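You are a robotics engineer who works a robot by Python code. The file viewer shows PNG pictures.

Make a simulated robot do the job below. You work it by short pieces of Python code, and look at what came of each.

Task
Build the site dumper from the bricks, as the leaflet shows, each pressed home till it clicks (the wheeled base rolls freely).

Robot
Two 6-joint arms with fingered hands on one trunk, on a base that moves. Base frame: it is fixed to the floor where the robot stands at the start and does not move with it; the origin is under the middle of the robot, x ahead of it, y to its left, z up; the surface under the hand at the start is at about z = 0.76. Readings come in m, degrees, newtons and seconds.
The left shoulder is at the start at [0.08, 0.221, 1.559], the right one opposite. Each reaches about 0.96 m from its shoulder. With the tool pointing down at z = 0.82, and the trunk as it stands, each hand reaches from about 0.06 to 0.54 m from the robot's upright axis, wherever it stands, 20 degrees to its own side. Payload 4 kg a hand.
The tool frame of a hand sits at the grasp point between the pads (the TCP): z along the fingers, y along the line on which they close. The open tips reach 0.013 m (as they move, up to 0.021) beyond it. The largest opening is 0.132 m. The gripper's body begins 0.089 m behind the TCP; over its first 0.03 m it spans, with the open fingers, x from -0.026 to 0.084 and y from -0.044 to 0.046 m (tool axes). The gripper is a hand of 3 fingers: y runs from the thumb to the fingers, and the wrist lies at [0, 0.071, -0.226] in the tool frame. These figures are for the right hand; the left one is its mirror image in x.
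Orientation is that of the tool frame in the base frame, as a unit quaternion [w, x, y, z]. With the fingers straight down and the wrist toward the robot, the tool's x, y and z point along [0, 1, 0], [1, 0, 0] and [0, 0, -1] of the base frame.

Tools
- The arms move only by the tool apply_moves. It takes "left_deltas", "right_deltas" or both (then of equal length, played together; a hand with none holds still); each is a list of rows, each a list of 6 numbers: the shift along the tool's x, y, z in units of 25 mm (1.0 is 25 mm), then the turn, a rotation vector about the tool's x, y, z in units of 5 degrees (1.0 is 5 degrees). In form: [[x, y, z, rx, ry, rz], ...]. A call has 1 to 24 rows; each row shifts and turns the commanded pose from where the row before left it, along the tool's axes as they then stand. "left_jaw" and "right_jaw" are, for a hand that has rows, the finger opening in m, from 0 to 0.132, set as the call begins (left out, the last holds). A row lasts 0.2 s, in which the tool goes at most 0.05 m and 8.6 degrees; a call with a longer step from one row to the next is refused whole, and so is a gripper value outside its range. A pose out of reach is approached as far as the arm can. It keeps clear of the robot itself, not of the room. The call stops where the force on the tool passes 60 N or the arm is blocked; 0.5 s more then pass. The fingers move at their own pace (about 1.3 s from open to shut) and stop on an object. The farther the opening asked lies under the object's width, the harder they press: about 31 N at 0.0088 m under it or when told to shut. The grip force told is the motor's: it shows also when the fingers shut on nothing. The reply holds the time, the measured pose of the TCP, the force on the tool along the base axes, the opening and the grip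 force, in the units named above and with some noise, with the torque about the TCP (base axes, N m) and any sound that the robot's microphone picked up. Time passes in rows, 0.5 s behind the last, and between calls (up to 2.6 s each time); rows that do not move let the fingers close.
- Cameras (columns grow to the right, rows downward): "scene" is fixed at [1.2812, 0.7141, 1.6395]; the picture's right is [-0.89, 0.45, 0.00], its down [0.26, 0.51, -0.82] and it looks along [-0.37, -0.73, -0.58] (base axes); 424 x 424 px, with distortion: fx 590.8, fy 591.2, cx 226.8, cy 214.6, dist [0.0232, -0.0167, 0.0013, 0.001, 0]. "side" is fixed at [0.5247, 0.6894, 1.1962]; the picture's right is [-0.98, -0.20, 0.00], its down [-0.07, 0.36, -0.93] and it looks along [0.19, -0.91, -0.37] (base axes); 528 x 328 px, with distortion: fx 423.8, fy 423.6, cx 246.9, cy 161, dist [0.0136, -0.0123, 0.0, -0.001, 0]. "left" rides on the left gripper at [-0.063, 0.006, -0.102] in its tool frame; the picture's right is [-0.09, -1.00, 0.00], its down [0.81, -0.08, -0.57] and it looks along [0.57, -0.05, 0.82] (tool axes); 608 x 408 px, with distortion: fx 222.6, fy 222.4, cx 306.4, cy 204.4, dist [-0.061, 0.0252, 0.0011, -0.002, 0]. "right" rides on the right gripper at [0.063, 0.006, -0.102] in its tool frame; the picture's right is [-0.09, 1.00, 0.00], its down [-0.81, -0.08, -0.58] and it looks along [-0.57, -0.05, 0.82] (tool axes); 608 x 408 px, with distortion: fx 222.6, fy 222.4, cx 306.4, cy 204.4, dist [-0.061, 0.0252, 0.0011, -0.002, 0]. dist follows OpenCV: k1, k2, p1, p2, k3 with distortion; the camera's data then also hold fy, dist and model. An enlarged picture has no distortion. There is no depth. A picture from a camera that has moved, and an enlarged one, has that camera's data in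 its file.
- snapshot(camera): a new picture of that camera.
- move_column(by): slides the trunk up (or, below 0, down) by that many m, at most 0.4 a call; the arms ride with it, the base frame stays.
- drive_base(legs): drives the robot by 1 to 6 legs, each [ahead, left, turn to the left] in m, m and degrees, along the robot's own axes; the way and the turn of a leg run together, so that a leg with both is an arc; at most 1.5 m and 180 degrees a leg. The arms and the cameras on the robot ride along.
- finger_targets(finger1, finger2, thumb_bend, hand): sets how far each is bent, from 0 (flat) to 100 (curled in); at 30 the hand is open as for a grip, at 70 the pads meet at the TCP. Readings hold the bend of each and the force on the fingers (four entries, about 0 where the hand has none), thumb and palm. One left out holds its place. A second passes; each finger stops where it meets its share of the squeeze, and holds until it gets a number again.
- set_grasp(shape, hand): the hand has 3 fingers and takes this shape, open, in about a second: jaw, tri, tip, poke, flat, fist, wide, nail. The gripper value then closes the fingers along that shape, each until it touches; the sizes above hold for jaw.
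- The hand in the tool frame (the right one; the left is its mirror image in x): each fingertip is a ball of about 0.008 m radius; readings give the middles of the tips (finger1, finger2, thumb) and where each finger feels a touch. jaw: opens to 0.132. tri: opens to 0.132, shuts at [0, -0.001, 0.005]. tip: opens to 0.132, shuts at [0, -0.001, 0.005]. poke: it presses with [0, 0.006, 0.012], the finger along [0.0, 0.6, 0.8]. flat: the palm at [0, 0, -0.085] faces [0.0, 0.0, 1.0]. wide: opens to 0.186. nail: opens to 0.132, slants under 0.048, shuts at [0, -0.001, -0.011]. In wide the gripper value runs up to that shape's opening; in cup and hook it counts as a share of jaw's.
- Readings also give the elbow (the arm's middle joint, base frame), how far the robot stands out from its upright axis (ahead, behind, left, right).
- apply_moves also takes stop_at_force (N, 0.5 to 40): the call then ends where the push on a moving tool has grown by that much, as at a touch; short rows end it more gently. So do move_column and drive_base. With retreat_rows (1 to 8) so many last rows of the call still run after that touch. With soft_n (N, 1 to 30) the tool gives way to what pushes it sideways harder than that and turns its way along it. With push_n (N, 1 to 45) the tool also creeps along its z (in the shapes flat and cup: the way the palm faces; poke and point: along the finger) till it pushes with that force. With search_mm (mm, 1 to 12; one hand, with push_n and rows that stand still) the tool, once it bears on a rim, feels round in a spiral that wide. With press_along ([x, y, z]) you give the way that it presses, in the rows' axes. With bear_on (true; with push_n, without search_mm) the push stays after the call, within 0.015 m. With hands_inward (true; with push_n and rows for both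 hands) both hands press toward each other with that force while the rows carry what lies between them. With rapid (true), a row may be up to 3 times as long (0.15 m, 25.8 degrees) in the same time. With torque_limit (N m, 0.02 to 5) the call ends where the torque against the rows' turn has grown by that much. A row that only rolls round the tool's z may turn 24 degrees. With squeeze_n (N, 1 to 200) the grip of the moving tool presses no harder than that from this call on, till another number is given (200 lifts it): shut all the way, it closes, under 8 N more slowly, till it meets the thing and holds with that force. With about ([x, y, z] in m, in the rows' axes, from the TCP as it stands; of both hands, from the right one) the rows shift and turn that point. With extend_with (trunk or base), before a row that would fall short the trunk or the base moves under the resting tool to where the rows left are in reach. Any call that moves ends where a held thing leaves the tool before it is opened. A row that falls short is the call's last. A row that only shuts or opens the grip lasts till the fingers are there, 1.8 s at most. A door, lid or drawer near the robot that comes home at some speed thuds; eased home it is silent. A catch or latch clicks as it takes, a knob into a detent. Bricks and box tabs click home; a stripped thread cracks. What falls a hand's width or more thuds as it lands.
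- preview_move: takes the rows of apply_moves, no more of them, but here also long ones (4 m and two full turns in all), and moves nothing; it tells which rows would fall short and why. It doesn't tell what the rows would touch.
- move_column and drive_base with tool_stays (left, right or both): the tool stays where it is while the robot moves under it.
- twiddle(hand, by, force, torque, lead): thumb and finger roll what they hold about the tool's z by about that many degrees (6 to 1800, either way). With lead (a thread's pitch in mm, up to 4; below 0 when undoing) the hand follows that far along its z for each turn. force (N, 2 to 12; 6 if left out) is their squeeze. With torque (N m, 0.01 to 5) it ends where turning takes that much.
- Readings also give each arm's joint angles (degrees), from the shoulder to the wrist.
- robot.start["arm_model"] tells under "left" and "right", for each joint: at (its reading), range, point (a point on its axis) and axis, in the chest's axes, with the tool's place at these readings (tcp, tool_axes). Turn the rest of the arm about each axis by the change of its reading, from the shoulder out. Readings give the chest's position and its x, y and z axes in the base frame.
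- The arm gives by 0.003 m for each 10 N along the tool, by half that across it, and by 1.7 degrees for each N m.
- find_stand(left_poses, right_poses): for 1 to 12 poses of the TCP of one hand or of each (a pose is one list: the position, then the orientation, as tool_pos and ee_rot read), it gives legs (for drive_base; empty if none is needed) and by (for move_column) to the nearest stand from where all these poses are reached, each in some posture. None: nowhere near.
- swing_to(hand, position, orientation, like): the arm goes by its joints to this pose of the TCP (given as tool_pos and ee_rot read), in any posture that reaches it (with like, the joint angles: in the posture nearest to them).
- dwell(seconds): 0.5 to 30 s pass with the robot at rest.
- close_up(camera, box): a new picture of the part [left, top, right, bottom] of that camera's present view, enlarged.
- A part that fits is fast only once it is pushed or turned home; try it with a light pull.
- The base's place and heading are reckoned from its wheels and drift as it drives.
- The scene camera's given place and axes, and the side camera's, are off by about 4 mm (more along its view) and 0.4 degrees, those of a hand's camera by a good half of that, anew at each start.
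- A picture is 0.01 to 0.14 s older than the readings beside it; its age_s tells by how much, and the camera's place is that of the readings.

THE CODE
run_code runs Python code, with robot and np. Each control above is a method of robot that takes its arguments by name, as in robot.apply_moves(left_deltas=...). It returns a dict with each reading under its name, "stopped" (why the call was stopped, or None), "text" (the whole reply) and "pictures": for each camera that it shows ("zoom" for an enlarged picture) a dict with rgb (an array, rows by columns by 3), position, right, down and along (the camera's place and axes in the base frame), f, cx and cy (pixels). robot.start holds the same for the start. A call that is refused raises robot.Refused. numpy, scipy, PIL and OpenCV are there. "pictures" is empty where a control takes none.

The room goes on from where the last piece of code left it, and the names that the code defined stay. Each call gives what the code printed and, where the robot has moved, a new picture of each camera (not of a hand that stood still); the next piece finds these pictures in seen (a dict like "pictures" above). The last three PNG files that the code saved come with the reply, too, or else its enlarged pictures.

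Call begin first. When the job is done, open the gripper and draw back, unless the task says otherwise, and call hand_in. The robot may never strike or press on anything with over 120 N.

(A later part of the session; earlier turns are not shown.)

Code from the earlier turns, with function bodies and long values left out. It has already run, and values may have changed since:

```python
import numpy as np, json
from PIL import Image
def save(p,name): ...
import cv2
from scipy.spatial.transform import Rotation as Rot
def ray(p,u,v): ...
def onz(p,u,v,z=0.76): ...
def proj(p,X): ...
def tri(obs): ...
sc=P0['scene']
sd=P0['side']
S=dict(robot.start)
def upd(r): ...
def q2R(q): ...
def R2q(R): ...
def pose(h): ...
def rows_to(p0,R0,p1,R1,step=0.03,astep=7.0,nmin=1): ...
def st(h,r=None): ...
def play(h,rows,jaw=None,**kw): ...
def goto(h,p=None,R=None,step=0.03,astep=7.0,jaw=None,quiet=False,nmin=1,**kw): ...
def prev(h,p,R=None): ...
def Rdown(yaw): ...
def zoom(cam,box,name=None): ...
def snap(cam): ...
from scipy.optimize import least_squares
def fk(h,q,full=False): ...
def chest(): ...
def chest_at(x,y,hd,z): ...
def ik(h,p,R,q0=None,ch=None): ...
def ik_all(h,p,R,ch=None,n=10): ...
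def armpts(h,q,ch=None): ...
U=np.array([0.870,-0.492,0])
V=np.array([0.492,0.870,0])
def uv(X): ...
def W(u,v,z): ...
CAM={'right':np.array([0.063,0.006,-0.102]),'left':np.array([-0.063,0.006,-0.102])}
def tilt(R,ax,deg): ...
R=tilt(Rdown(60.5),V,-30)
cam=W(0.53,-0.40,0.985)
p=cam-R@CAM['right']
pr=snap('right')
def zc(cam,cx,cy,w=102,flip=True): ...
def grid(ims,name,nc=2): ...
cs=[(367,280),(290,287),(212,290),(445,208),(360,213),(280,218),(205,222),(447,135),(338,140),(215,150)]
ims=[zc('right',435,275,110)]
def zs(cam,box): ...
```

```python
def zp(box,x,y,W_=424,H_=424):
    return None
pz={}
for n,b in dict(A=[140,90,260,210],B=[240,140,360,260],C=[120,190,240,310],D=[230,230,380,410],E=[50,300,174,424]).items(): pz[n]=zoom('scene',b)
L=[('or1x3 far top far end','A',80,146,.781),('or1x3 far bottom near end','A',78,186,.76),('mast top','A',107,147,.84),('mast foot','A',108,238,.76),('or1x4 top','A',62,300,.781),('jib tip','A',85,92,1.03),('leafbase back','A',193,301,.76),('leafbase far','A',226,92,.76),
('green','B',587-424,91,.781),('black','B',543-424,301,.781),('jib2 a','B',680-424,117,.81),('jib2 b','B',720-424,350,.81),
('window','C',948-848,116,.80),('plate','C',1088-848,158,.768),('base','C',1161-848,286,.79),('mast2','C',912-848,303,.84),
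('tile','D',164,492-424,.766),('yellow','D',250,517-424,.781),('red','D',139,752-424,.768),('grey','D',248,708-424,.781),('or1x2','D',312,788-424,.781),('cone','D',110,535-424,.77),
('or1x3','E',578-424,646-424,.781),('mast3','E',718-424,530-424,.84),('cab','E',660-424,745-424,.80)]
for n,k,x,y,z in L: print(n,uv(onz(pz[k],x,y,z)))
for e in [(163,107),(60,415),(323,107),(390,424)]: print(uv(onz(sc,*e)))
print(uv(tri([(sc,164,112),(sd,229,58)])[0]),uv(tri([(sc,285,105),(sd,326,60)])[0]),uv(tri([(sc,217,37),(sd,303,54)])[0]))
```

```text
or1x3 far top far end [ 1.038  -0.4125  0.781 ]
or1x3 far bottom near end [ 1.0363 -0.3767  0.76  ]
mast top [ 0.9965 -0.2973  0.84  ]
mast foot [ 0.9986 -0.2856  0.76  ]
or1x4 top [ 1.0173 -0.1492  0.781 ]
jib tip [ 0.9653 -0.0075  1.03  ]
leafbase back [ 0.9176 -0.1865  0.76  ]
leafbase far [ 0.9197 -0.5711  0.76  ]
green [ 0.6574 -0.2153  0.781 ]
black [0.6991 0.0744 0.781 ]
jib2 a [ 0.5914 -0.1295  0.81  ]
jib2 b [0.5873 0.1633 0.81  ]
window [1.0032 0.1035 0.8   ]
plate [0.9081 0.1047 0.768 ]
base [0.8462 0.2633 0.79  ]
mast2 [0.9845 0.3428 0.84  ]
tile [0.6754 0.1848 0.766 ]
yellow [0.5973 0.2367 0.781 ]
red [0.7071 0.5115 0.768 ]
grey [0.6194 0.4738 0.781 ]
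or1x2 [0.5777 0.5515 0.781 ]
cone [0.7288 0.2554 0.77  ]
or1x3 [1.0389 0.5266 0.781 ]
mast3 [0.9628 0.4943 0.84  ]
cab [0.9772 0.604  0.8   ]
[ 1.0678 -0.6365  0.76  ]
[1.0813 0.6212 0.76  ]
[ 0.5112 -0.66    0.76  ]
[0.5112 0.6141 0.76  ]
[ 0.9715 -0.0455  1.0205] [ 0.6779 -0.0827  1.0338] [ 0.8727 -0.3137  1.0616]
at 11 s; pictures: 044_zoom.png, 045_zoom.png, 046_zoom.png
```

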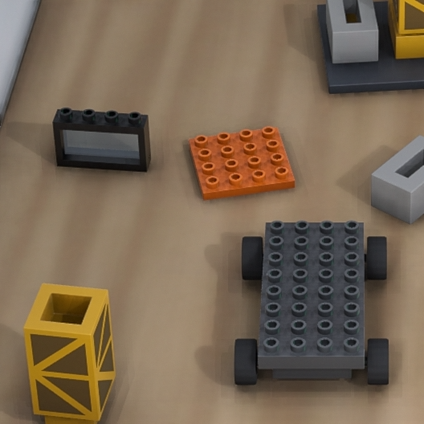

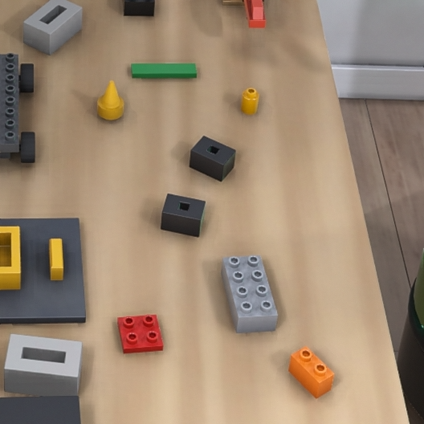

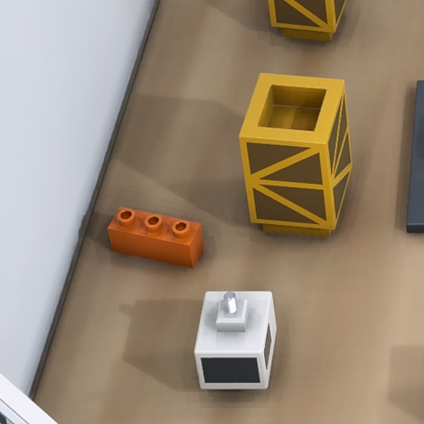

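```python
HD=-29.5
def chs(u,v,z,hd=HD):
    p=W(u,v,0);return chest_at(p[0],p[1],hd,z)
def RT(d): # yaw of tool y relative to table U axis
    return Rdown(HD+d)
for h,vb in(('right',0.3),('left',0.15)):
  for ub,zc_ in((0.25,1.35),(0.3,1.45)):
    ch=chs(ub,vb,zc_)
    for d in (180,90,0,-90):
        print(h,ub,zc_,d,[q.round(0).astype(int).tolist() for q in ik_all(h,W(.846,.263,.83),RT(d),ch,n=5)])
pl=seen['left'] if 'left' in seen else None
p=snap('left');save(p,'a.png')
```

```text
right 0.25 1.35 180 [[-22, 17, 0, 89, -15, -68, -157]]
right 0.25 1.35 90 [[-26, 32, 0, 64, -38, -112, -74], [-26, 32, 0, 64, 142, 111, 106]]
right 0.25 1.35 0 []
right 0.25 1.35 -90 [[-12, 24, 0, 77, -141, 91, -73], [-12, 24, 0, 77, 39, -91, 107]]
right 0.3 1.45 180 [[-25, 9, 0, 82, 161, 55, 30], [-25, 9, 0, 82, -19, -55, -150]]
right 0.3 1.45 90 [[-28, 26, 0, 58, -35, -103, -64], [-28, 26, 0, 58, 145, 103, 116]]
right 0.3 1.45 0 []
right 0.3 1.45 -90 [[-13, 16, 0, 73, -141, 80, -81], [-13, 16, 0, 73, 39, -80, 99]]
left 0.25 1.35 180 [[-14, 13, 0, 93, -10, -68, -166]]
left 0.25 1.35 90 [[-4, 22, 0, 80, -140, 97, -79], [-4, 22, 0, 80, 40, -97, 101]]
left 0.25 1.35 0 []
left 0.25 1.35 -90 [[-19, 27, 0, 72, -40, -110, -82], [-19, 27, 0, 72, 140, 110, 98]]
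left 0.3 1.45 180 [[-15, 5, 0, 87, -12, -54, -161]]
left 0.3 1.45 90 [[-5, 14, 0, 75, -140, 87, -87], [-5, 14, 0, 75, 40, -87, 93]]
left 0.3 1.45 0 []
left 0.3 1.45 -90 [[-21, 20, 0, 67, -38, -101, -72], [-21, 20, 0, 67, 142, 101, 108]]
at 11 s; pictures: a.png
```

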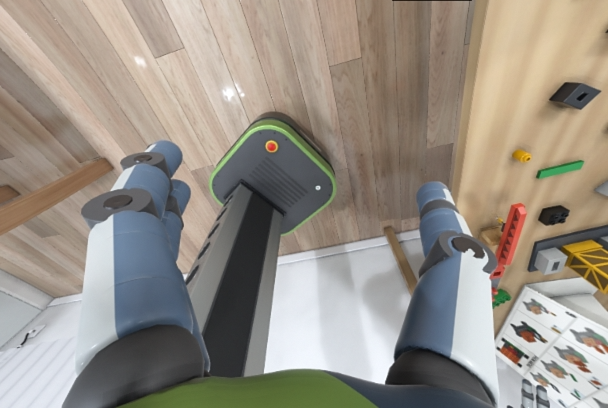

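```python
goto('right',W(0.50,-0.33,0.98),Rdown(90))
upd(robot.set_grasp(shape='jaw',hand='right'))
goto('left',[0.50,0.25,1.0],Rdown(170));print(S['left_joint angles'])
def hold(h,jaw=None,n=3,**kw): return play(h,[[0]*6]*n,jaw=jaw,**kw)
def zat(cam,X,wm,name=None,p=None):
    p=p or snap(cam); c=proj(p,X)[0]; d=np.dot(np.array(X)-p['position'],p['along']); w=wm*p['f']/d
    H,Wd=p['rgb'].shape[:2]; w=max(w,Wd/6); h=w*H/Wd
    x0=min(max(c[0]-w/2,0),Wd-w);y0=min(max(c[1]-h/2,0),H-h)
    return zoom(cam,[x0,y0,x0+w,y0+h],name)
ims=[]
for sh,ws in(('jaw',(0.075,0.032,0.016,0.0)),('nail',(0.07,0.042,0.026,0.0)),('tip',(0.016,)),('tri',(0.016,))):
    upd(robot.set_grasp(shape=sh,hand='left'))
    for w in ws:
        hold('left',w,8); print(sh,w,S['left_grip_width'],S['left_fingertips'],S['left_bend'])
        ims.append(np.asarray(zat('side',pose('left')[0]+[0,0,.02],0.16)['rgb']).astype('uint8'))
grid(ims[:4],'a.png');grid(ims[4:8],'b.png');grid(ims[8:],'c.png')
```

```text
right t 13.2 p [ 0.2714 -0.5312  0.9819] z [-0.002 -0.    -1.   ] yaw_y 90.34 F [-0.8, 0.1, -0.1] w 0.1858 gf 0.1 stop None
left t 15.9 p [0.4968 0.248  0.9986] z [ 0.002  0.004 -1.   ] yaw_y 169.7 F [-0.2, 0.7, 0.8] w 0.1316 gf 0.1 stop None
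[6.6, -4.8, 0.0, 108.3, 11.7, -65.1, 161.7]
jaw 0.075 0.0747 [[-0.0117, 0.0453, 0.0052], [0.0115, 0.0451, 0.0056], [-0.0003, -0.0456, 0.0043]] [48.0, 48.0, 47.0]
jaw 0.032 0.0318 [[-0.012, 0.0233, 0.0054], [0.0122, 0.0224, 0.0057], [0.0007, -0.025, 0.0044]] [61.0, 61.0, 60.0]
jaw 0.016 0.0157 [[-0.0119, 0.0164, 0.0056], [0.0117, 0.0153, 0.0053], [-0.001, -0.0178, 0.0044]] [65.0, 65.0, 65.0]
jaw 0.0 0.0 [[-0.0116, -0.0009, 0.0033], [0.0122, -0.0008, 0.0024], [0.0, 0.0011, -0.0003]] [74.0, 74.0, 75.0]
nail 0.07 0.0702 [[-0.012, 0.0435, 0.0037], [0.0118, 0.0433, 0.005], [-0.0004, -0.0442, 0.0021]] [49.0, 49.0, 48.0]
nail 0.042 0.0417 [[-0.012, 0.0291, -0.0108], [0.0121, 0.0294, -0.0107], [0.0003, -0.0298, -0.0113]] [61.0, 61.0, 48.0]
nail 0.026 0.0255 [[-0.012, 0.0207, -0.0101], [0.0122, 0.022, -0.0113], [-0.0002, -0.0227, -0.0112]] [67.0, 67.0, 48.0]
nail 0.0 0.0 [[-0.0118, 0.0022, -0.011], [0.0124, 0.0029, -0.0111], [0.0002, -0.001, -0.014]] [77.0, 77.0, 63.0]
tip 0.016 0.0157 [[-0.0129, 0.0158, 0.0048], [0.0118, 0.0162, 0.0058], [0.0008, -0.017, 0.004]] [65.0, 65.0, 65.0]
tri 0.016 0.0157 [[-0.0117, 0.0161, 0.0047], [0.0122, 0.0159, 0.0049], [0.0003, -0.0163, 0.0041]] [65.0, 65.0, 65.0]
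at 50 s; pictures: scene, right, left, side, a.png, b.png, c.png
```

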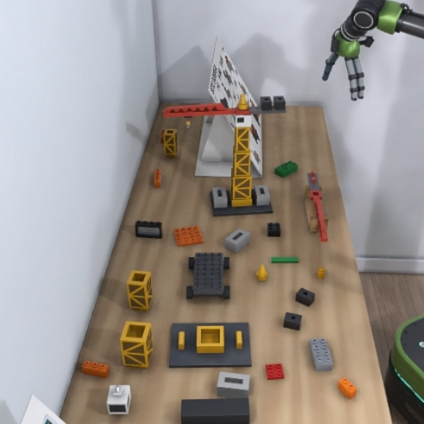

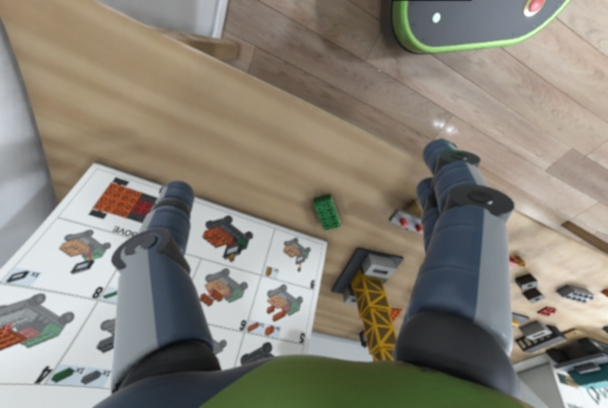

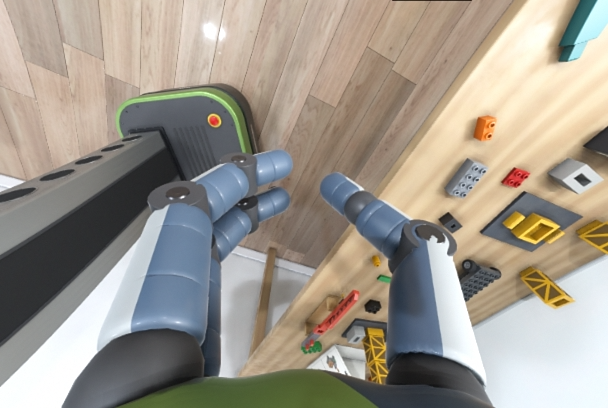

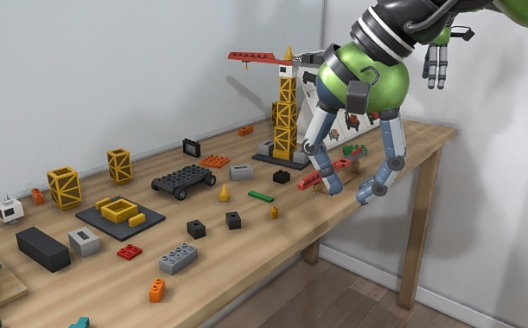

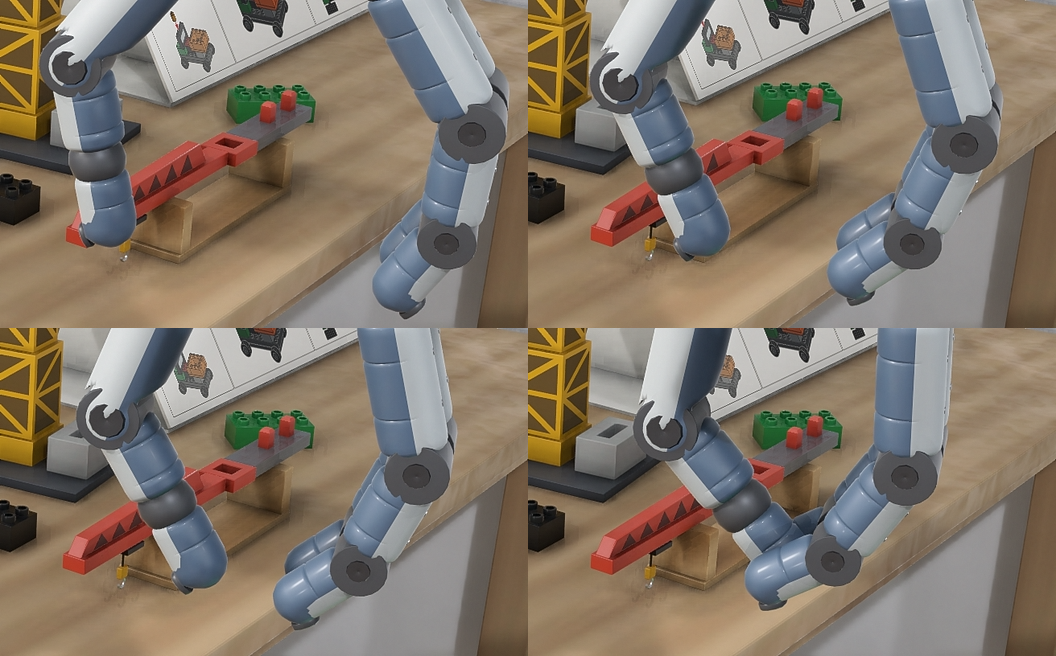

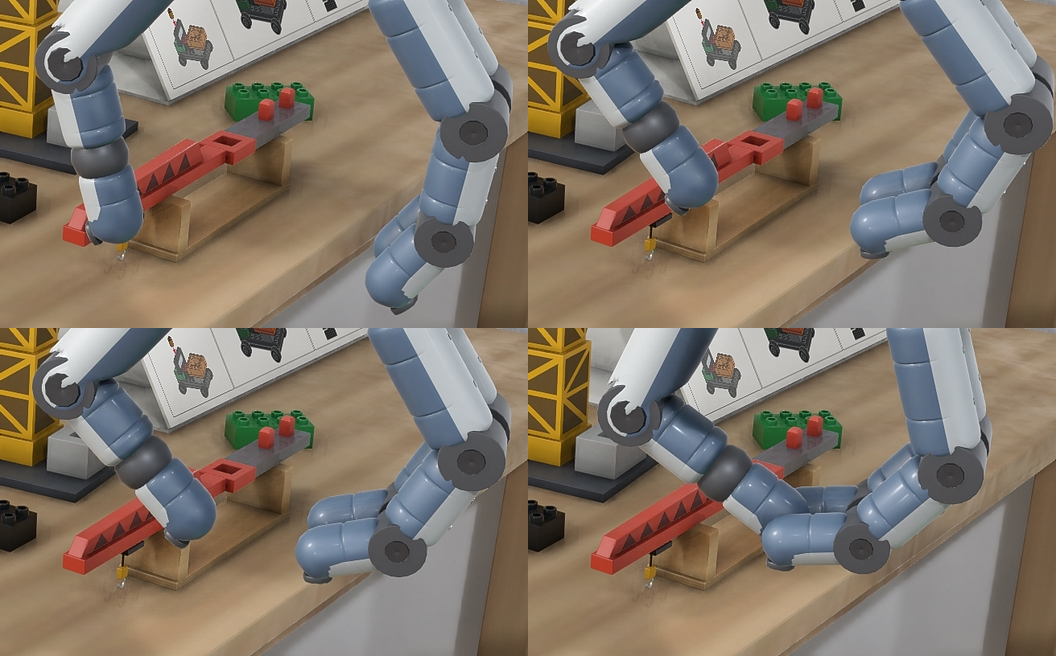

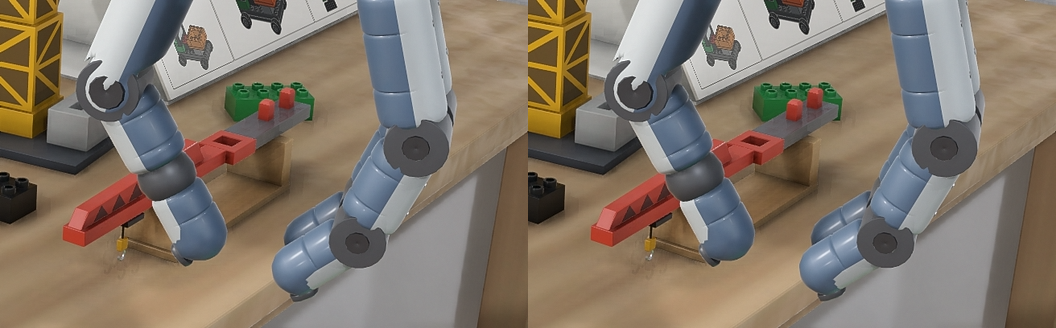

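```python
upd(robot.set_grasp(shape='jaw',hand='left'))
for h,p,y in(('left',[0.40,0.30,1.04],170),('right',[0.40,-0.30,1.04],170)):
    print(h,ik(h,p,Rdown(y))); prev(h,p,Rdown(y))
```

```text
left (array([ 19.652 , -16.1609,   0.    , 125.6462,  19.2058, -74.3132, 150.9918]), 4.1956495121941934e-14)
every row is in reach
left fingertips at the last pose, as now bent (base frame): [[0.332, 0.324, 1.033], [0.328, 0.3, 1.033], [0.475, 0.287, 1.034]]
right (array([   7.8932,  -18.234 ,    0.    ,  126.5027,   -8.3265,  -67.7478, -172.    ]), 0.028896991783390058)
right hand would fall short: row 6, 7, 8 (row 6: joint 6 at its end (1 is at the shoulder); short by 0.004 m and 2.0 degrees; no clear posture reaches the last pose from here; it does with the base 0.071 m ahead and 0.071 to the left; it does with the tool turned by [-3.0, -15.0, 0.0] degrees about the base axes; with extend_with the robot looks for a place from which the rows are in reach)
right fingertips at the last pose, as now bent (base frame): [[0.327, -0.3, 1.035], [0.331, -0.277, 1.035], [0.475, -0.315, 1.036]]
at 51 s; pictures: scene, left, side
```

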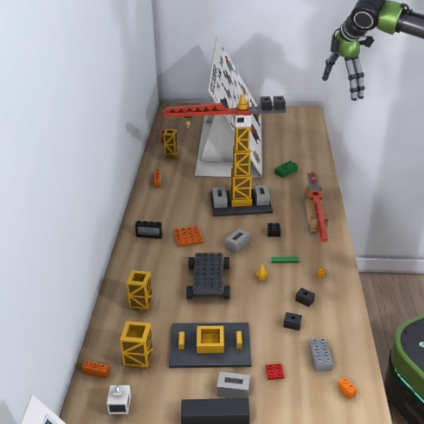

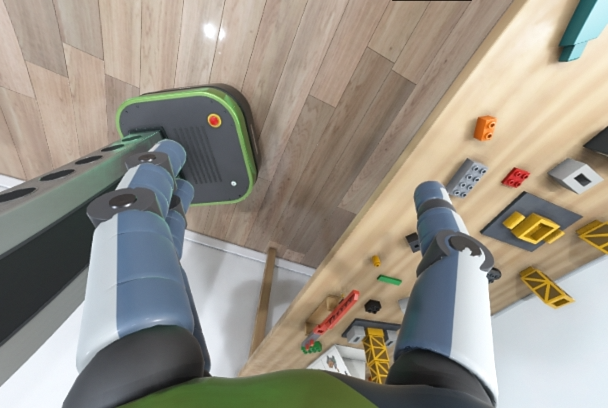

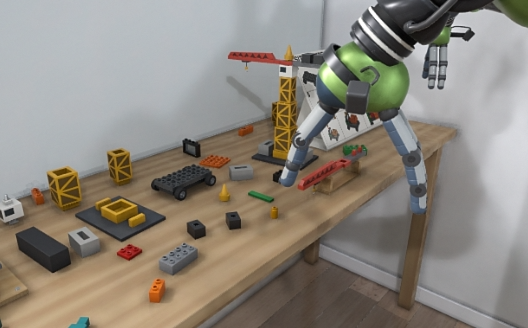

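```python
prev('right',[0.38,-0.18,1.04],Rdown(150))
goto('left',[0.40,0.28,1.04],Rdown(170),jaw=0.06)
goto('right',[0.38,-0.18,1.04],Rdown(150),jaw=0.132)
r=upd(robot.drive_base(legs=[[0,0,-29.4]]));print(r['text'])
```

```text
every row is in reach
right fingertips at the last pose, as now bent (base frame): [[0.312, -0.155, 1.035], [0.324, -0.134, 1.035], [0.447, -0.219, 1.036]]
left t 52.0 p [0.4003 0.2781 1.0415] z [ 0.007 -0.002 -1.   ] yaw_y 169.93 F [-0.2, -0.7, -0.1] w 0.0594 gf 0.1 stop None
right t 55.6 p [ 0.3829 -0.1815  1.0415] z [ 0.  0. -1.] yaw_y 150.0 F [0.0, 0.3, -0.7] w 0.1316 gf 0.0 stop None
clock: 57.7
left_tool_pos: [0.4871, 0.0423, 1.0423]
left_ee_rot: [0.0, -0.422, 0.907, -0.002]
left_contact_force: [0.3, 0.8, 0.6]
left_moment: [-0.02, -0.03, -0.02]
left_grip_width: 0.0594
left_grasp_force: 0.2
left_shape: jaw
left_bend: [52.0, 52.0, 52.0]
left_finger forces: [0.0, 0.1, 0.0, 0.0, 0.0, 0.0]
left_fingertips: [[-0.0119, 0.0381, 0.005], [0.0122, 0.0377, 0.0049], [0.0005, -0.0392, 0.0033]]
left_joint angles: [16.1, -17.4, 0.0, 126.8, 17.3, -73.0, 154.4]
left_elbow: [0.1065, 0.1689, 1.1907]
right_tool_pos: [0.2413, -0.3498, 1.0402]
right_ee_rot: [0.001, -0.258, 0.966, 0.0]
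right_contact_force: [0.3, 0.2, -0.3]
right_moment: [-0.01, -0.02, 0.01]
right_grip_width: 0.1316
right_grasp_force: 0.1
right_shape: jaw
right_bend: [30.0, 29.0, 30.0]
right_finger forces: [0.1, 0.1, 0.0, 0.0, 0.0, 0.0]
right_fingertips: [[0.0118, 0.0738, 0.0057], [-0.011, 0.0733, 0.0048], [-0.0002, -0.074, 0.004]]
right_joint angles: [-16.9, -18.7, 0.0, 127.7, -28.5, -80.5, -135.4]
right_elbow: [-0.1249, -0.2104, 1.1897]
trunk travel left (down, up): [-0.811, 0.029]
robot x, y, heading: [0.0005, 0.002, -30.0]
stands out: [0.474, 0.29, 0.371, 0.31]
chest position: [0.0027, 0.0005, 1.5593]
chest axes: [[0.8658, -0.5005, -0.0009], [0.5005, 0.8658, -0.0004], [0.001, -0.0001, 1.0]]
at 58 s; pictures: scene, right, left, side
```

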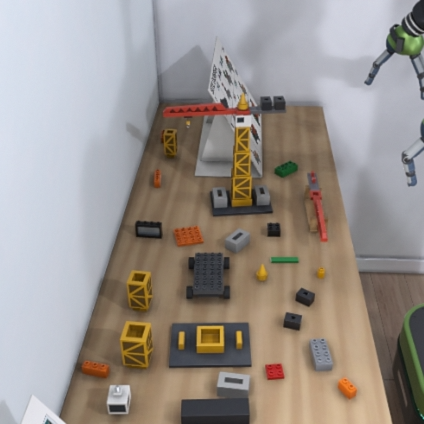

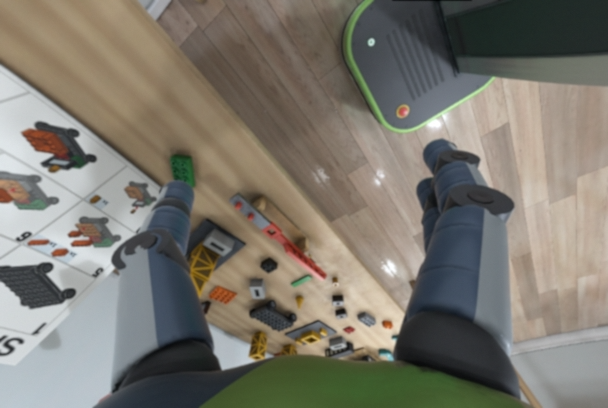

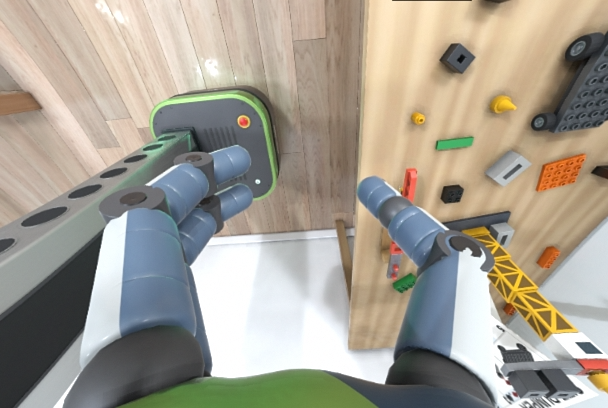

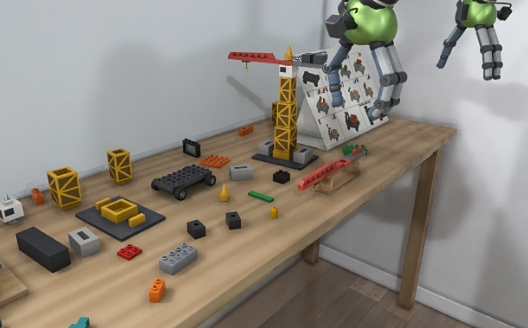

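```python
r=upd(robot.drive_base(legs=[[0,0.28,0.4]]));print(r['stopped'],S['robot x, y, heading'])
r=upd(robot.drive_base(legs=[[0.28,0,0]]));print(r['stopped'],S['robot x, y, heading'],uv(S['chest position']))
st('left');st('right')
```

```text
None [0.1416, 0.2426, -29.4]
None [0.3889, 0.1054, -29.3] [0.2844 0.2789 1.559 ]
left t 62.5 p [0.8705 0.152  1.0402] z [-0.001 -0.003 -1.   ] yaw_y 140.67 F [-0.4, 0.5, -0.4] w 0.0594 gf 0.1 stop None
right t 62.5 p [ 0.6294 -0.2445  1.0405] z [-0.001  0.002 -1.   ] yaw_y 120.49 F [0.4, 0.8, 0.4] w 0.1316 gf 0.2 stop None
at 62 s; pictures: scene, right, left, side
```

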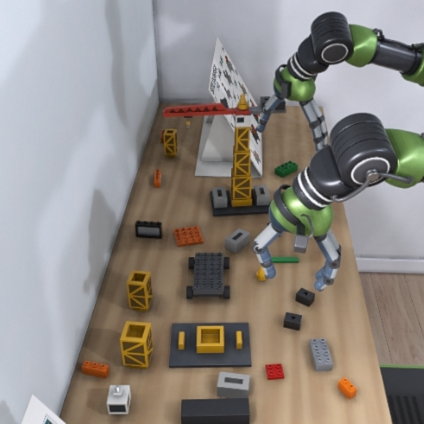

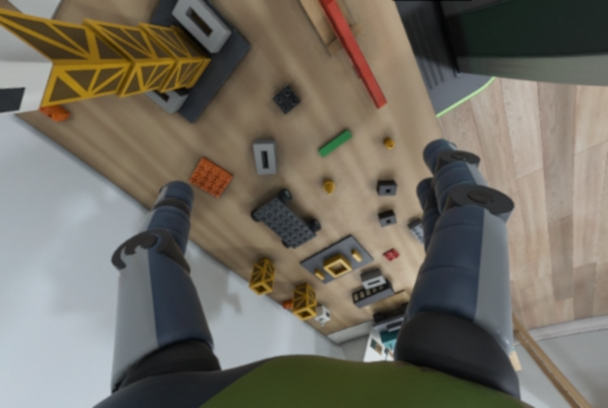

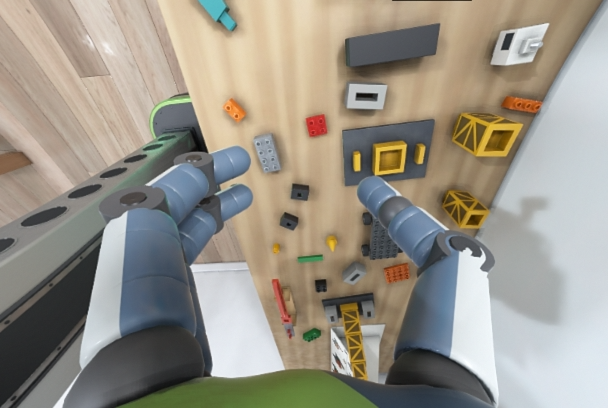

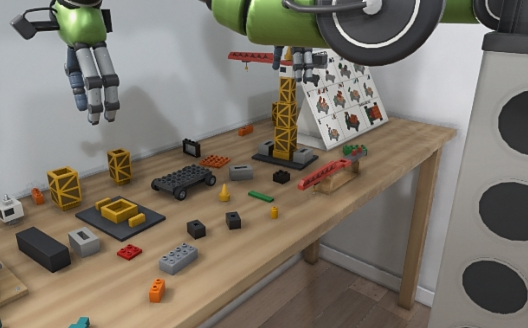

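```python
OBS={'wall':([1.08,-2,0],[1.3,2,3]),'table':([.511,-.65,.70],[1.08,1.5,.76]),'rwall':([-1,-1.2,0],[1.3,-.72,3]),
'tower':([.755,-.085,.76],[.82,-.025,1.09]),'cranefoot':([.705,-.11,.76],[.87,0.0,.80]),'jib':([.665,-.095,.985],[.98,-.025,1.065]),
'mast2':([.955,.315,.76],[1.012,.372,.85]),'mast3':([.93,.46,.76],[.995,.53,.86]),'mast1':([.97,-.32,.76],[1.025,-.265,.85]),
'jib2':([.565,-.14,.76],[.615,.17,.835]),'cab':([.95,.58,.76],[1.0,.63,.83])}
for k in range(10):
    z0=.76+.03*k; u0=.705+.0125*k; OBS['leaf%d'%k]=([u0,-.60,z0],[.92-.006*k,-.183,z0+.03])
def spheres(h,q,ch=None,w=0.06):
    c,C=ch if ch is not None else chest()
    p,R,pts=fk(h,q,True);p=C@p+c;R=C@R;pts=pts@C.T+c
    sg=1 if h=='right' else -1; out=[]
    for a,b,r,n in((pts[1],pts[3],.065,'upper'),(pts[3],pts[4],.06,'elb'),(pts[4],pts[5],.05,'fore')):
        for t in np.linspace(0,1,9): out.append((a+(b-a)*t,r,n))
    T=lambda x,y,z:p+R@np.array([sg*x,y,z])
    out+=[(T(0,.071,-.226),.058,'wrist'),(T(0,.04,-.188),.045,'flange'),(T(0,0,-.125),.05,'palm'),(T(.066,.006,-.115),.027,'cam')]
    for x,s in((.012,1),(-.012,1),(0,-1)):
        out+=[(T(x,s*(w/2+.008),.005),.008,'tip'),(T(x,s*(w*.35+(.034 if s>0 else .018)),-.012),.011,'dip'),(T(x,s*(w*.25+.04),-.04),.013,'pip'),(T(x,s*.04,-.07),.013,'prox')]
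    return out
def clearance(h,q,ch=None,w=0.06,skip=()):
    best={}
    for c,r,n in spheres(h,q,ch,w):
        x=uv(c)
        for k,(lo,hi) in OBS.items():
            if k in skip or (k=='table' and n in('tip','dip','pip')): continue
            d=np.linalg.norm(np.maximum(0,np.maximum(np.array(lo)-x,x-np.array(hi))))-r
            kk=k[:4] if k.startswith('leaf') else k
            if kk not in best or d<best[kk][0]: best[kk]=(round(float(d),3),n)
    return sorted([(v[0],k,v[1]) for k,v in best.items()])
def checkpath(h,p1,R1,w=None,n=8):
    p0,R0=pose(h);q=np.array(S[h+'_joint angles'],float);rv=Rot.from_matrix(R0.T@R1).as_rotvec();worst=(9,);emax=0
    w=S[h+'_grip_width'] if w is None else w
    for t in np.linspace(0,1,n+1)[1:]:
        q,e=ik(h,p0+(p1-p0)*t,R0@Rot.from_rotvec(rv*t).as_matrix(),q);emax=max(emax,e)
        worst=min(worst,clearance(h,q,w=w)[0])
    return worst,emax,q
def go(h,p=None,R=None,minc=0.02,**kw):
    p0,R0=pose(h);p=p0 if p is None else np.array(p,float);R=R0 if R is None else R
    worst,e,q=checkpath(h,p,R,w=kw.get('jaw'))
    if worst[0]<minc or e>2e-3: raise RuntimeError(f'path refused by my check {worst} {e:.4f} {q.round(0)}')
    return goto(h,p,R,**kw)
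go('right',W(.70,.22,1.04),RT(165))
go('left',W(.66,.58,1.06),RT(165))
r=upd(robot.move_column(by=-0.10));print(S['chest position'])
go('right',W(.846,.25,.87),RT(175),jaw=.132);print(S['right_joint angles'])
pz_=zat('right',W(.846,.263,.79),.2,'a.png')
```

```text
right t 64.1 p [ 0.7155 -0.1502  1.0402] z [-0.    -0.004 -1.   ] yaw_y 135.39 F [0.9, -0.4, 0.6] w 0.1316 gf 0.1 stop None
left t 65.1 p [0.8606 0.1791 1.0607] z [ 0.005  0.004 -1.   ] yaw_y 135.28 F [0.1, 0.6, 0.6] w 0.0594 gf 0.1 stop None
[0.3842, 0.104, 1.4619]
right t 68.7 p [ 0.86   -0.1985  0.8692] z [-0.005  0.006 -1.   ] yaw_y 145.28 F [0.7, -0.3, -0.3] w 0.1316 gf 0.1 stop None
[-25.5, 11.8, 0.0, 83.7, -21.7, -61.7, -144.7]
at 69 s; pictures: scene, right, left, side, a.png
```

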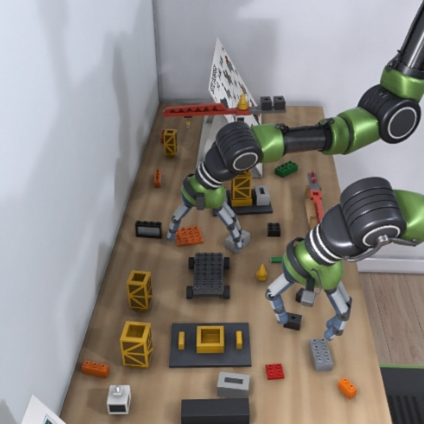

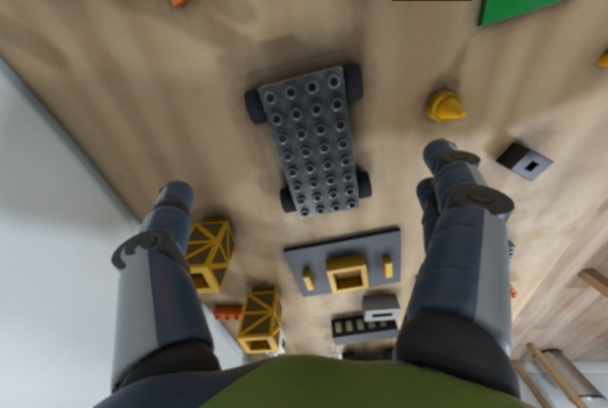

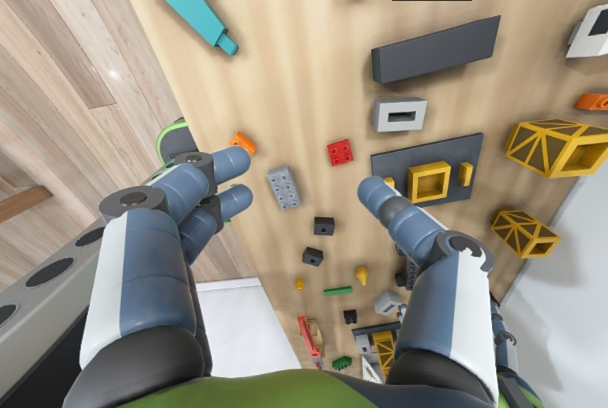

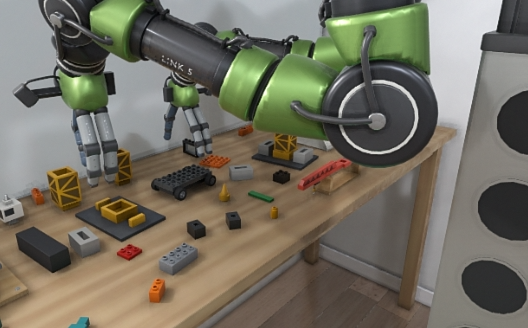

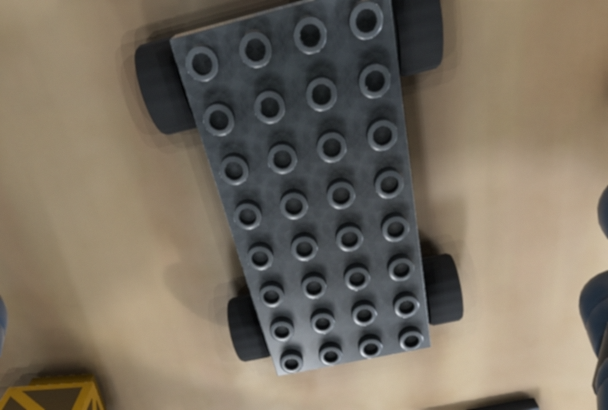

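```python
print({k:v for k,v in pz_.items() if k!='rgb'})
def camT(p):
    R=np.stack([p['right'],p['down'],p['along']],1).astype(float);u_,_,vt=np.linalg.svd(R);T=np.eye(4);T[:3,:3]=u_@vt;T[:3,3]=p['position'];return T
def Kof(p): return np.array([[p['f'],0,p['cx']],[0,p.get('fy',p['f']),p['cy']],[0,0,1.]])
def mk(R,t): T=np.eye(4);T[:3,:3]=R;T[:3,3]=t;return T
def v2T(x): return mk(Rot.from_rotvec(x[3:6]).as_matrix(),x[:3])
def ap(T,X): return np.asarray(X)@T[:3,:3].T+T[:3,3]
def pj(K,Xc): return Xc[...,:2]/Xc[...,2:3]*np.array([K[0,0],K[1,1]])+K[:2,2]
PIT=0.016
def studs(nx,ny,z=0): return np.array([[(i-(nx-1)/2)*PIT,(j-(ny-1)/2)*PIT,z] for i in range(nx) for j in range(ny)])
# model frame: x along length (~ +V), y (~ -U), z up
obj=np.array([[-.056,-.024,0],[-.056,.024,0],[.056,.024,0],[.056,-.024,0]]);img=np.array([[202,63],[366,20],[412,339],[291,361]],float)
ok,rv,tv=cv2.solvePnP(obj,img,Kof(pz_),None,flags=cv2.SOLVEPNP_IPPE)
Tcm=mk(cv2.Rodrigues(rv)[0],tv[:,0]);Tw=camT(pz_)@Tcm;print(Tw,uv(Tw[:3,3]),np.degrees(np.arctan2(Tw[1,0],Tw[0,0])))
def rect(p,Tcm,hx,hy,res=1e-4,z=0):
    xs=np.arange(-hx,hx+res/2,res);ys=np.arange(hy,-hy-res/2,-res);X,Y=np.meshgrid(xs,ys)
    q=pj(Kof(p),ap(Tcm,np.stack([X,Y,0*X+z],-1))).astype('float32')
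    return cv2.remap(np.asarray(p['rgb']).astype('uint8'),q[...,0],q[...,1],cv2.INTER_CUBIC)
im=rect(pz_,Tcm,.07,.04,1.25e-4);Image.fromarray(im).save('a.png')
zat('right',ap(Tw,[-.04,0,0]),.05,'b.png');
```

```text
{'position': array([ 0.8203, -0.2469,  0.9727]), 'right': array([-0.7676,  0.6409,  0.0064]), 'down': array([0.5268, 0.6251, 0.5759]), 'along': array([ 0.3651,  0.4455, -0.8175]), 'f': 565.8, 'cx': 295.4, 'cy': 339.4, 'age_s': 0.031}
[[ 0.4491 -0.8933  0.0188  0.8623]
 [ 0.8933  0.4493  0.0089 -0.1806]
 [-0.0164  0.0128  0.9998  0.7933]
 [ 0.      0.      0.      1.    ]] [0.8391 0.2671 0.7933] 63.311557135794025
at 69 s; pictures: a.png, b.png
```

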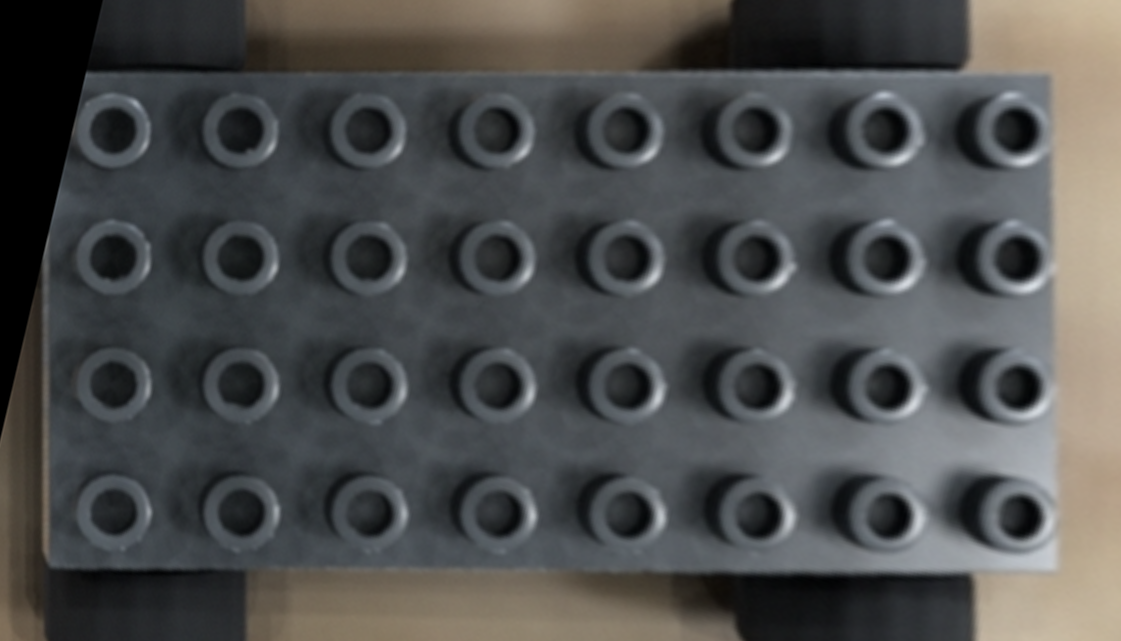

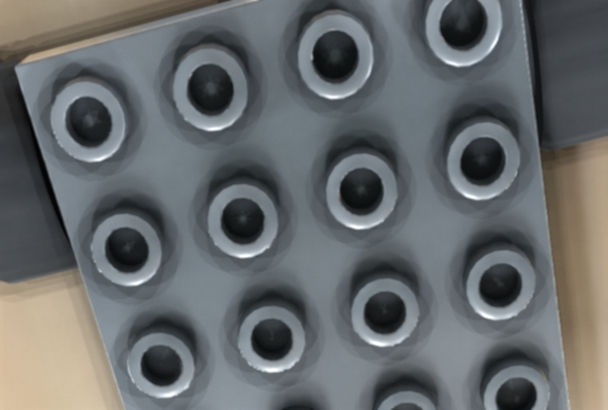

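```python
from scipy.ndimage import map_coordinates, gaussian_filter
RIN=0.0029;ROUT=0.0047
def gray(p):
    if '_g' not in p:
        im=np.asarray(p['rgb']).astype(float); p['_g']=np.log(gaussian_filter(im.max(2)*.5+im.mean(2)*.5,0.7)+12)
    return p['_g']
ANG=np.linspace(0,2*np.pi,32,endpoint=False);ER=np.stack([np.cos(ANG),np.sin(ANG),0*ANG],1)
def ringscore(p,Tcm,C):
    K=Kof(p);g=gray(p);out=0
    def smp(r):
        q=pj(K,ap(Tcm,C[:,None,:]+ER[None]*r));return map_coordinates(g,[q[...,1],q[...,0]],order=1,mode='nearest')
    d=(smp(RIN+.0003)+smp(RIN+.0007)-smp(RIN-.0003)-smp(RIN-.0007))/2
    return np.tanh(d/0.5).mean(1)
def findstud(p,Tcm,c,rng=0.003):
    H,Wd=p['rgb'].shape[:2];K=Kof(p)
    q=pj(K,ap(Tcm,c+ER*ROUT))
    if q[:,0].min()<2 or q[:,1].min()<2 or q[:,0].max()>Wd-3 or q[:,1].max()>H-3: return None
    c=np.array(c,float)
    for r,s in((rng,.0004),(.0004,.0001),(.0001,.000033)):
        a=np.arange(-r,r+s/2,s);G=np.stack(np.meshgrid(a,a),-1).reshape(-1,2);C=c+np.c_[G,0*G[:,0]]
        sc_=ringscore(p,Tcm,C);c=C[sc_.argmax()]
    return pj(K,ap(Tcm,c)),sc_.max()
def fitstuds(p,Tcm,P,rng=0.003,thr=0.25,it=2):
    K=Kof(p)
    for k in range(it):
        ob=[]
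        for i,c in enumerate(P):
            f=findstud(p,Tcm,c,rng if k==0 else .0008)
            if f is not None and f[1]>thr: ob.append((i,f[0],f[1]))
        I=[o[0] for o in ob];Q=np.array([o[1] for o in ob])
        s=least_squares(lambda x:(pj(K,ap(Tcm@v2T(x),P[I]))-Q).ravel(),np.zeros(6),loss='soft_l1',f_scale=.5,x_scale=[.001]*3+[.01]*3)
        Tcm=Tcm@v2T(s.x)
    e=np.linalg.norm(s.fun.reshape(-1,2),axis=1)
    return Tcm,I,Q,e
SB=studs(8,4)
def tdesc(T): return uv(T[:3,3]).round(4),round(np.degrees(np.arctan2(T[1,0],T[0,0]))-HD,2),T[:3,2].round(3)
def zbox(cam,X,margin=0.08,p=None):
    p=p or snap(cam);q=proj(p,X);lo=q.min(0);hi=q.max(0);H,Wd=p['rgb'].shape[:2]
    w=max((hi[0]-lo[0]),(hi[1]-lo[1])*Wd/H)*(1+2*margin);w=min(max(w,Wd/6),Wd);h=w*H/Wd;c=(lo+hi)/2
    x0=min(max(c[0]-w/2,0),Wd-w);y0=min(max(c[1]-h/2,0),H-h)
    return zoom(cam,[x0,y0,x0+w,y0+h])
CAL={'right':[],'left':[]}
def calview(h,Tw):
    hold(h,None,2)
    p=zbox(h,ap(Tw,SB),.12);Tcm,I,Q,e=fitstuds(p,np.linalg.inv(camT(p))@Tw,SB,.005)
    CAL[h].append((p,I,Q,e,pose(h)));T=camT(p)@Tcm;print(len(I),np.median(e).round(2),e.max().round(2),*tdesc(T));return T
Tb=calview('right',Tw)
for (du,dv,z,d,ta,tb) in[(0,0,.84,175,0,0),(0,0.02,.87,140,0,0),(0,0,.85,110,0,0),(0,0,.85,90,0,0),(-.02,0,.87,100,0,-15),(0,-.03,.87,150,15,0),(0,.03,.86,170,-20,0),(0,0,.90,185,0,10),(0,0,.84,185,0,0)]:
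    R=tilt(tilt(RT(d),U,ta),V,tb)
    try: go('right',W(.84+du,.267+dv,z),R,quiet=True,minc=.012)
    except RuntimeError as e: print(e);continue
    calview('right',Tb)
```

```text
32 0.1 0.22 [0.8388 0.2685 0.7928] 92.7 [-0.004 -0.004  1.   ]
32 0.08 0.31 [0.8398 0.2684 0.7923] 92.69 [-0.006 -0.002  1.   ]
32 0.1 0.24 [0.8384 0.2675 0.7929] 92.69 [-0.004 -0.002  1.   ]
32 0.19 0.36 [0.8378 0.2665 0.7919] 92.73 [-0.002 -0.     1.   ]
32 0.21 0.44 [0.8366 0.2669 0.7923] 92.8 [-0.004  0.004  1.   ]
32 0.17 0.48 [0.839  0.2665 0.7926] 92.72 [-0.001  0.003  1.   ]
32 0.1 0.18 [0.8394 0.2685 0.7912] 92.63 [-0.006 -0.001  1.   ]
32 0.1 0.44 [0.8397 0.2668 0.7938] 92.73 [-0.004 -0.002  1.   ]
32 0.1 0.24 [0.8392 0.2681 0.7921] 92.65 [-0.006 -0.004  1.   ]
32 0.11 0.27 [0.8403 0.2676 0.7921] 92.58 [-0.005 -0.005  1.   ]
at 87 s; pictures: scene, right, side, 137_zoom.png, 141_zoom.png, 145_zoom.png
```

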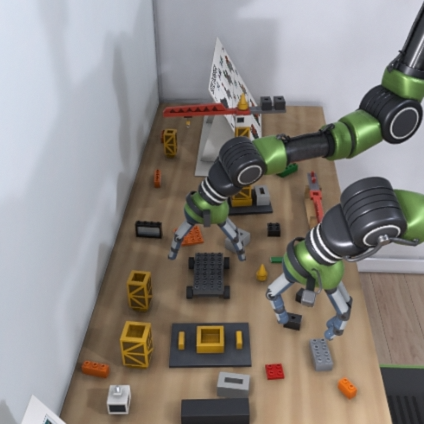

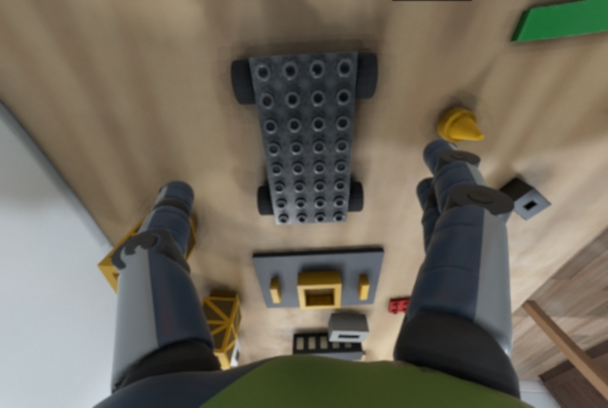

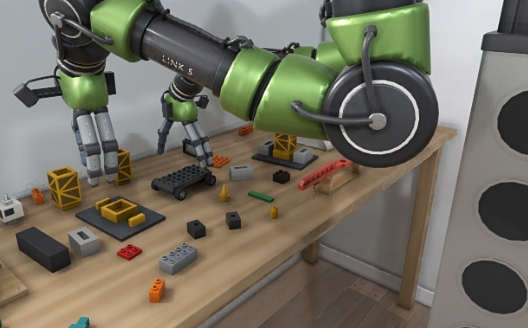

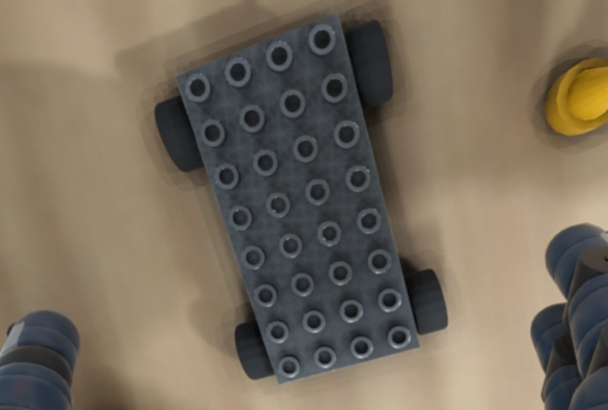

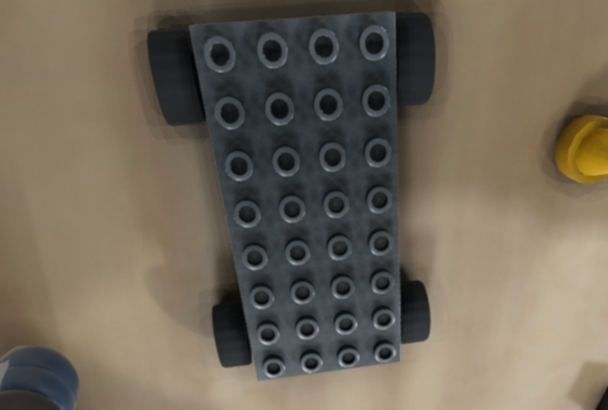

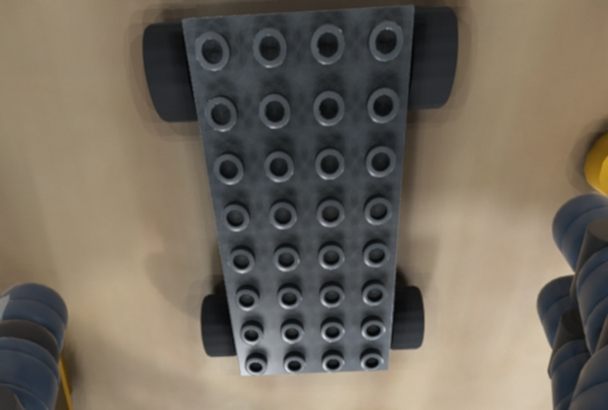

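```python
DL={'right':np.eye(4),'left':np.eye(4)}
def calib(h,Tb,free_scale=True):
    data=CAL[h]
    def f(x):
        D=v2T(x[:6]);T=Tb@v2T(x[6:12]);s=1+x[12]*free_scale;out=[]
        for p,I,Q,e,_ in data:
            out.append((pj(Kof(p),ap(np.linalg.inv(camT(p)@D)@T,SB[I]*s))-Q).ravel()*565/p['f'])
        return np.r_[np.concatenate(out),x[:3]/.002*2,x[3:6]/.004*2]
    s=least_squares(f,np.zeros(13),x_scale=[.001]*3+[.01]*3+[.001]*3+[.01]*4)
    print('D mm',s.x[:3]*1e3,'deg',np.degrees(s.x[3:6]),'scale',s.x[12],'rms px',np.sqrt(np.mean(s.fun**2)))
    D=v2T(s.x[:6])
    for p,I,Q,e,_ in data:
        Tcm=fitstuds(p,np.linalg.inv(camT(p)@D)@Tb@v2T(s.x[6:12]),SB,.001,it=1)[0];print(*tdesc(camT(p)@D@Tcm))
    return D,Tb@v2T(s.x[6:12])
calib('right',Tb,True);D,Tb1=calib('right',Tb,False);print(tdesc(Tb1))
for p,I,Q,e,(pp,RR) in CAL['right'][:4]: print((np.linalg.inv(mk(RR,pp))@camT(p))[:3].round(4).ravel())
```

```text
D mm [ 2.5622  3.845  -3.8208] deg [ 0.2782 -0.0878 -0.2055] scale 0.007139095866203529 rms px 1.34591363117549
[0.8368 0.2689 0.7977] 92.82 [-0.004  0.001  1.   ]
[0.8377 0.269  0.7973] 92.81 [-0.006  0.003  1.   ]
[0.837  0.2691 0.7979] 92.81 [-0.     0.002  1.   ]
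[0.8375 0.2686 0.7969] 92.85 [0.003 0.002 1.   ]
[0.8369 0.2691 0.7973] 92.91 [0.002 0.004 1.   ]
[0.8376 0.2686 0.7974] 92.78 [0.005 0.004 1.   ]
[0.8377 0.2684 0.7963] 92.75 [-0.003  0.004  1.   ]
[0.8377 0.2691 0.7984] 92.9 [-0.002  0.003  1.   ]
[0.8381 0.2681 0.7974] 92.81 [-0.007  0.001  1.   ]
[0.8381 0.2678 0.7971] 92.69 [-0.005  0.     1.   ]
D mm [ 2.6658  3.7257 -2.522 ] deg [ 0.3573 -0.1327 -0.2145] scale 0.0 rms px 1.355515386933244
[0.8369 0.2693 0.7965] 92.8 [-0.004  0.003  1.   ]
[0.8378 0.2694 0.7961] 92.79 [-0.005  0.005  1.   ]
[0.8373 0.2693 0.7968] 92.79 [0.001 0.003 1.   ]
[0.8379 0.2687 0.7957] 92.83 [0.005 0.002 1.   ]
[0.8374 0.269  0.7961] 92.89 [0.004 0.004 1.   ]
[0.8383 0.2686 0.7964] 92.75 [0.007 0.004 1.   ]
[0.838  0.269  0.7952] 92.73 [-0.002  0.006  1.   ]
[0.8379 0.269  0.7971] 92.88 [-0.002  0.004  1.   ]
[0.838  0.2684 0.7962] 92.81 [-0.007  0.003  1.   ]
[0.8381 0.2683 0.7959] 92.68 [-0.005  0.002  1.   ]
(array([0.8377, 0.2689, 0.7962]), np.float64(92.82), array([0.002, 0.003, 1.   ]))
[-0.093  -0.8147 -0.5724  0.061   0.9957 -0.0781 -0.0505  0.0062 -0.0036 -0.5746  0.8184 -0.1021]
[-0.0932 -0.8145 -0.5726  0.0617  0.9956 -0.0764 -0.0533  0.005  -0.0003 -0.5751  0.8181 -0.1011]
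[-0.0924 -0.8143 -0.573   0.0633  0.9957 -0.0771 -0.051   0.0056 -0.0027 -0.5753  0.818  -0.1016]
[-0.0916 -0.8143 -0.5732  0.0632  0.9958 -0.0755 -0.0519  0.0061 -0.001  -0.5755  0.8178 -0.1008]
at 87 s; pictures: none, as the robot has not moved
```

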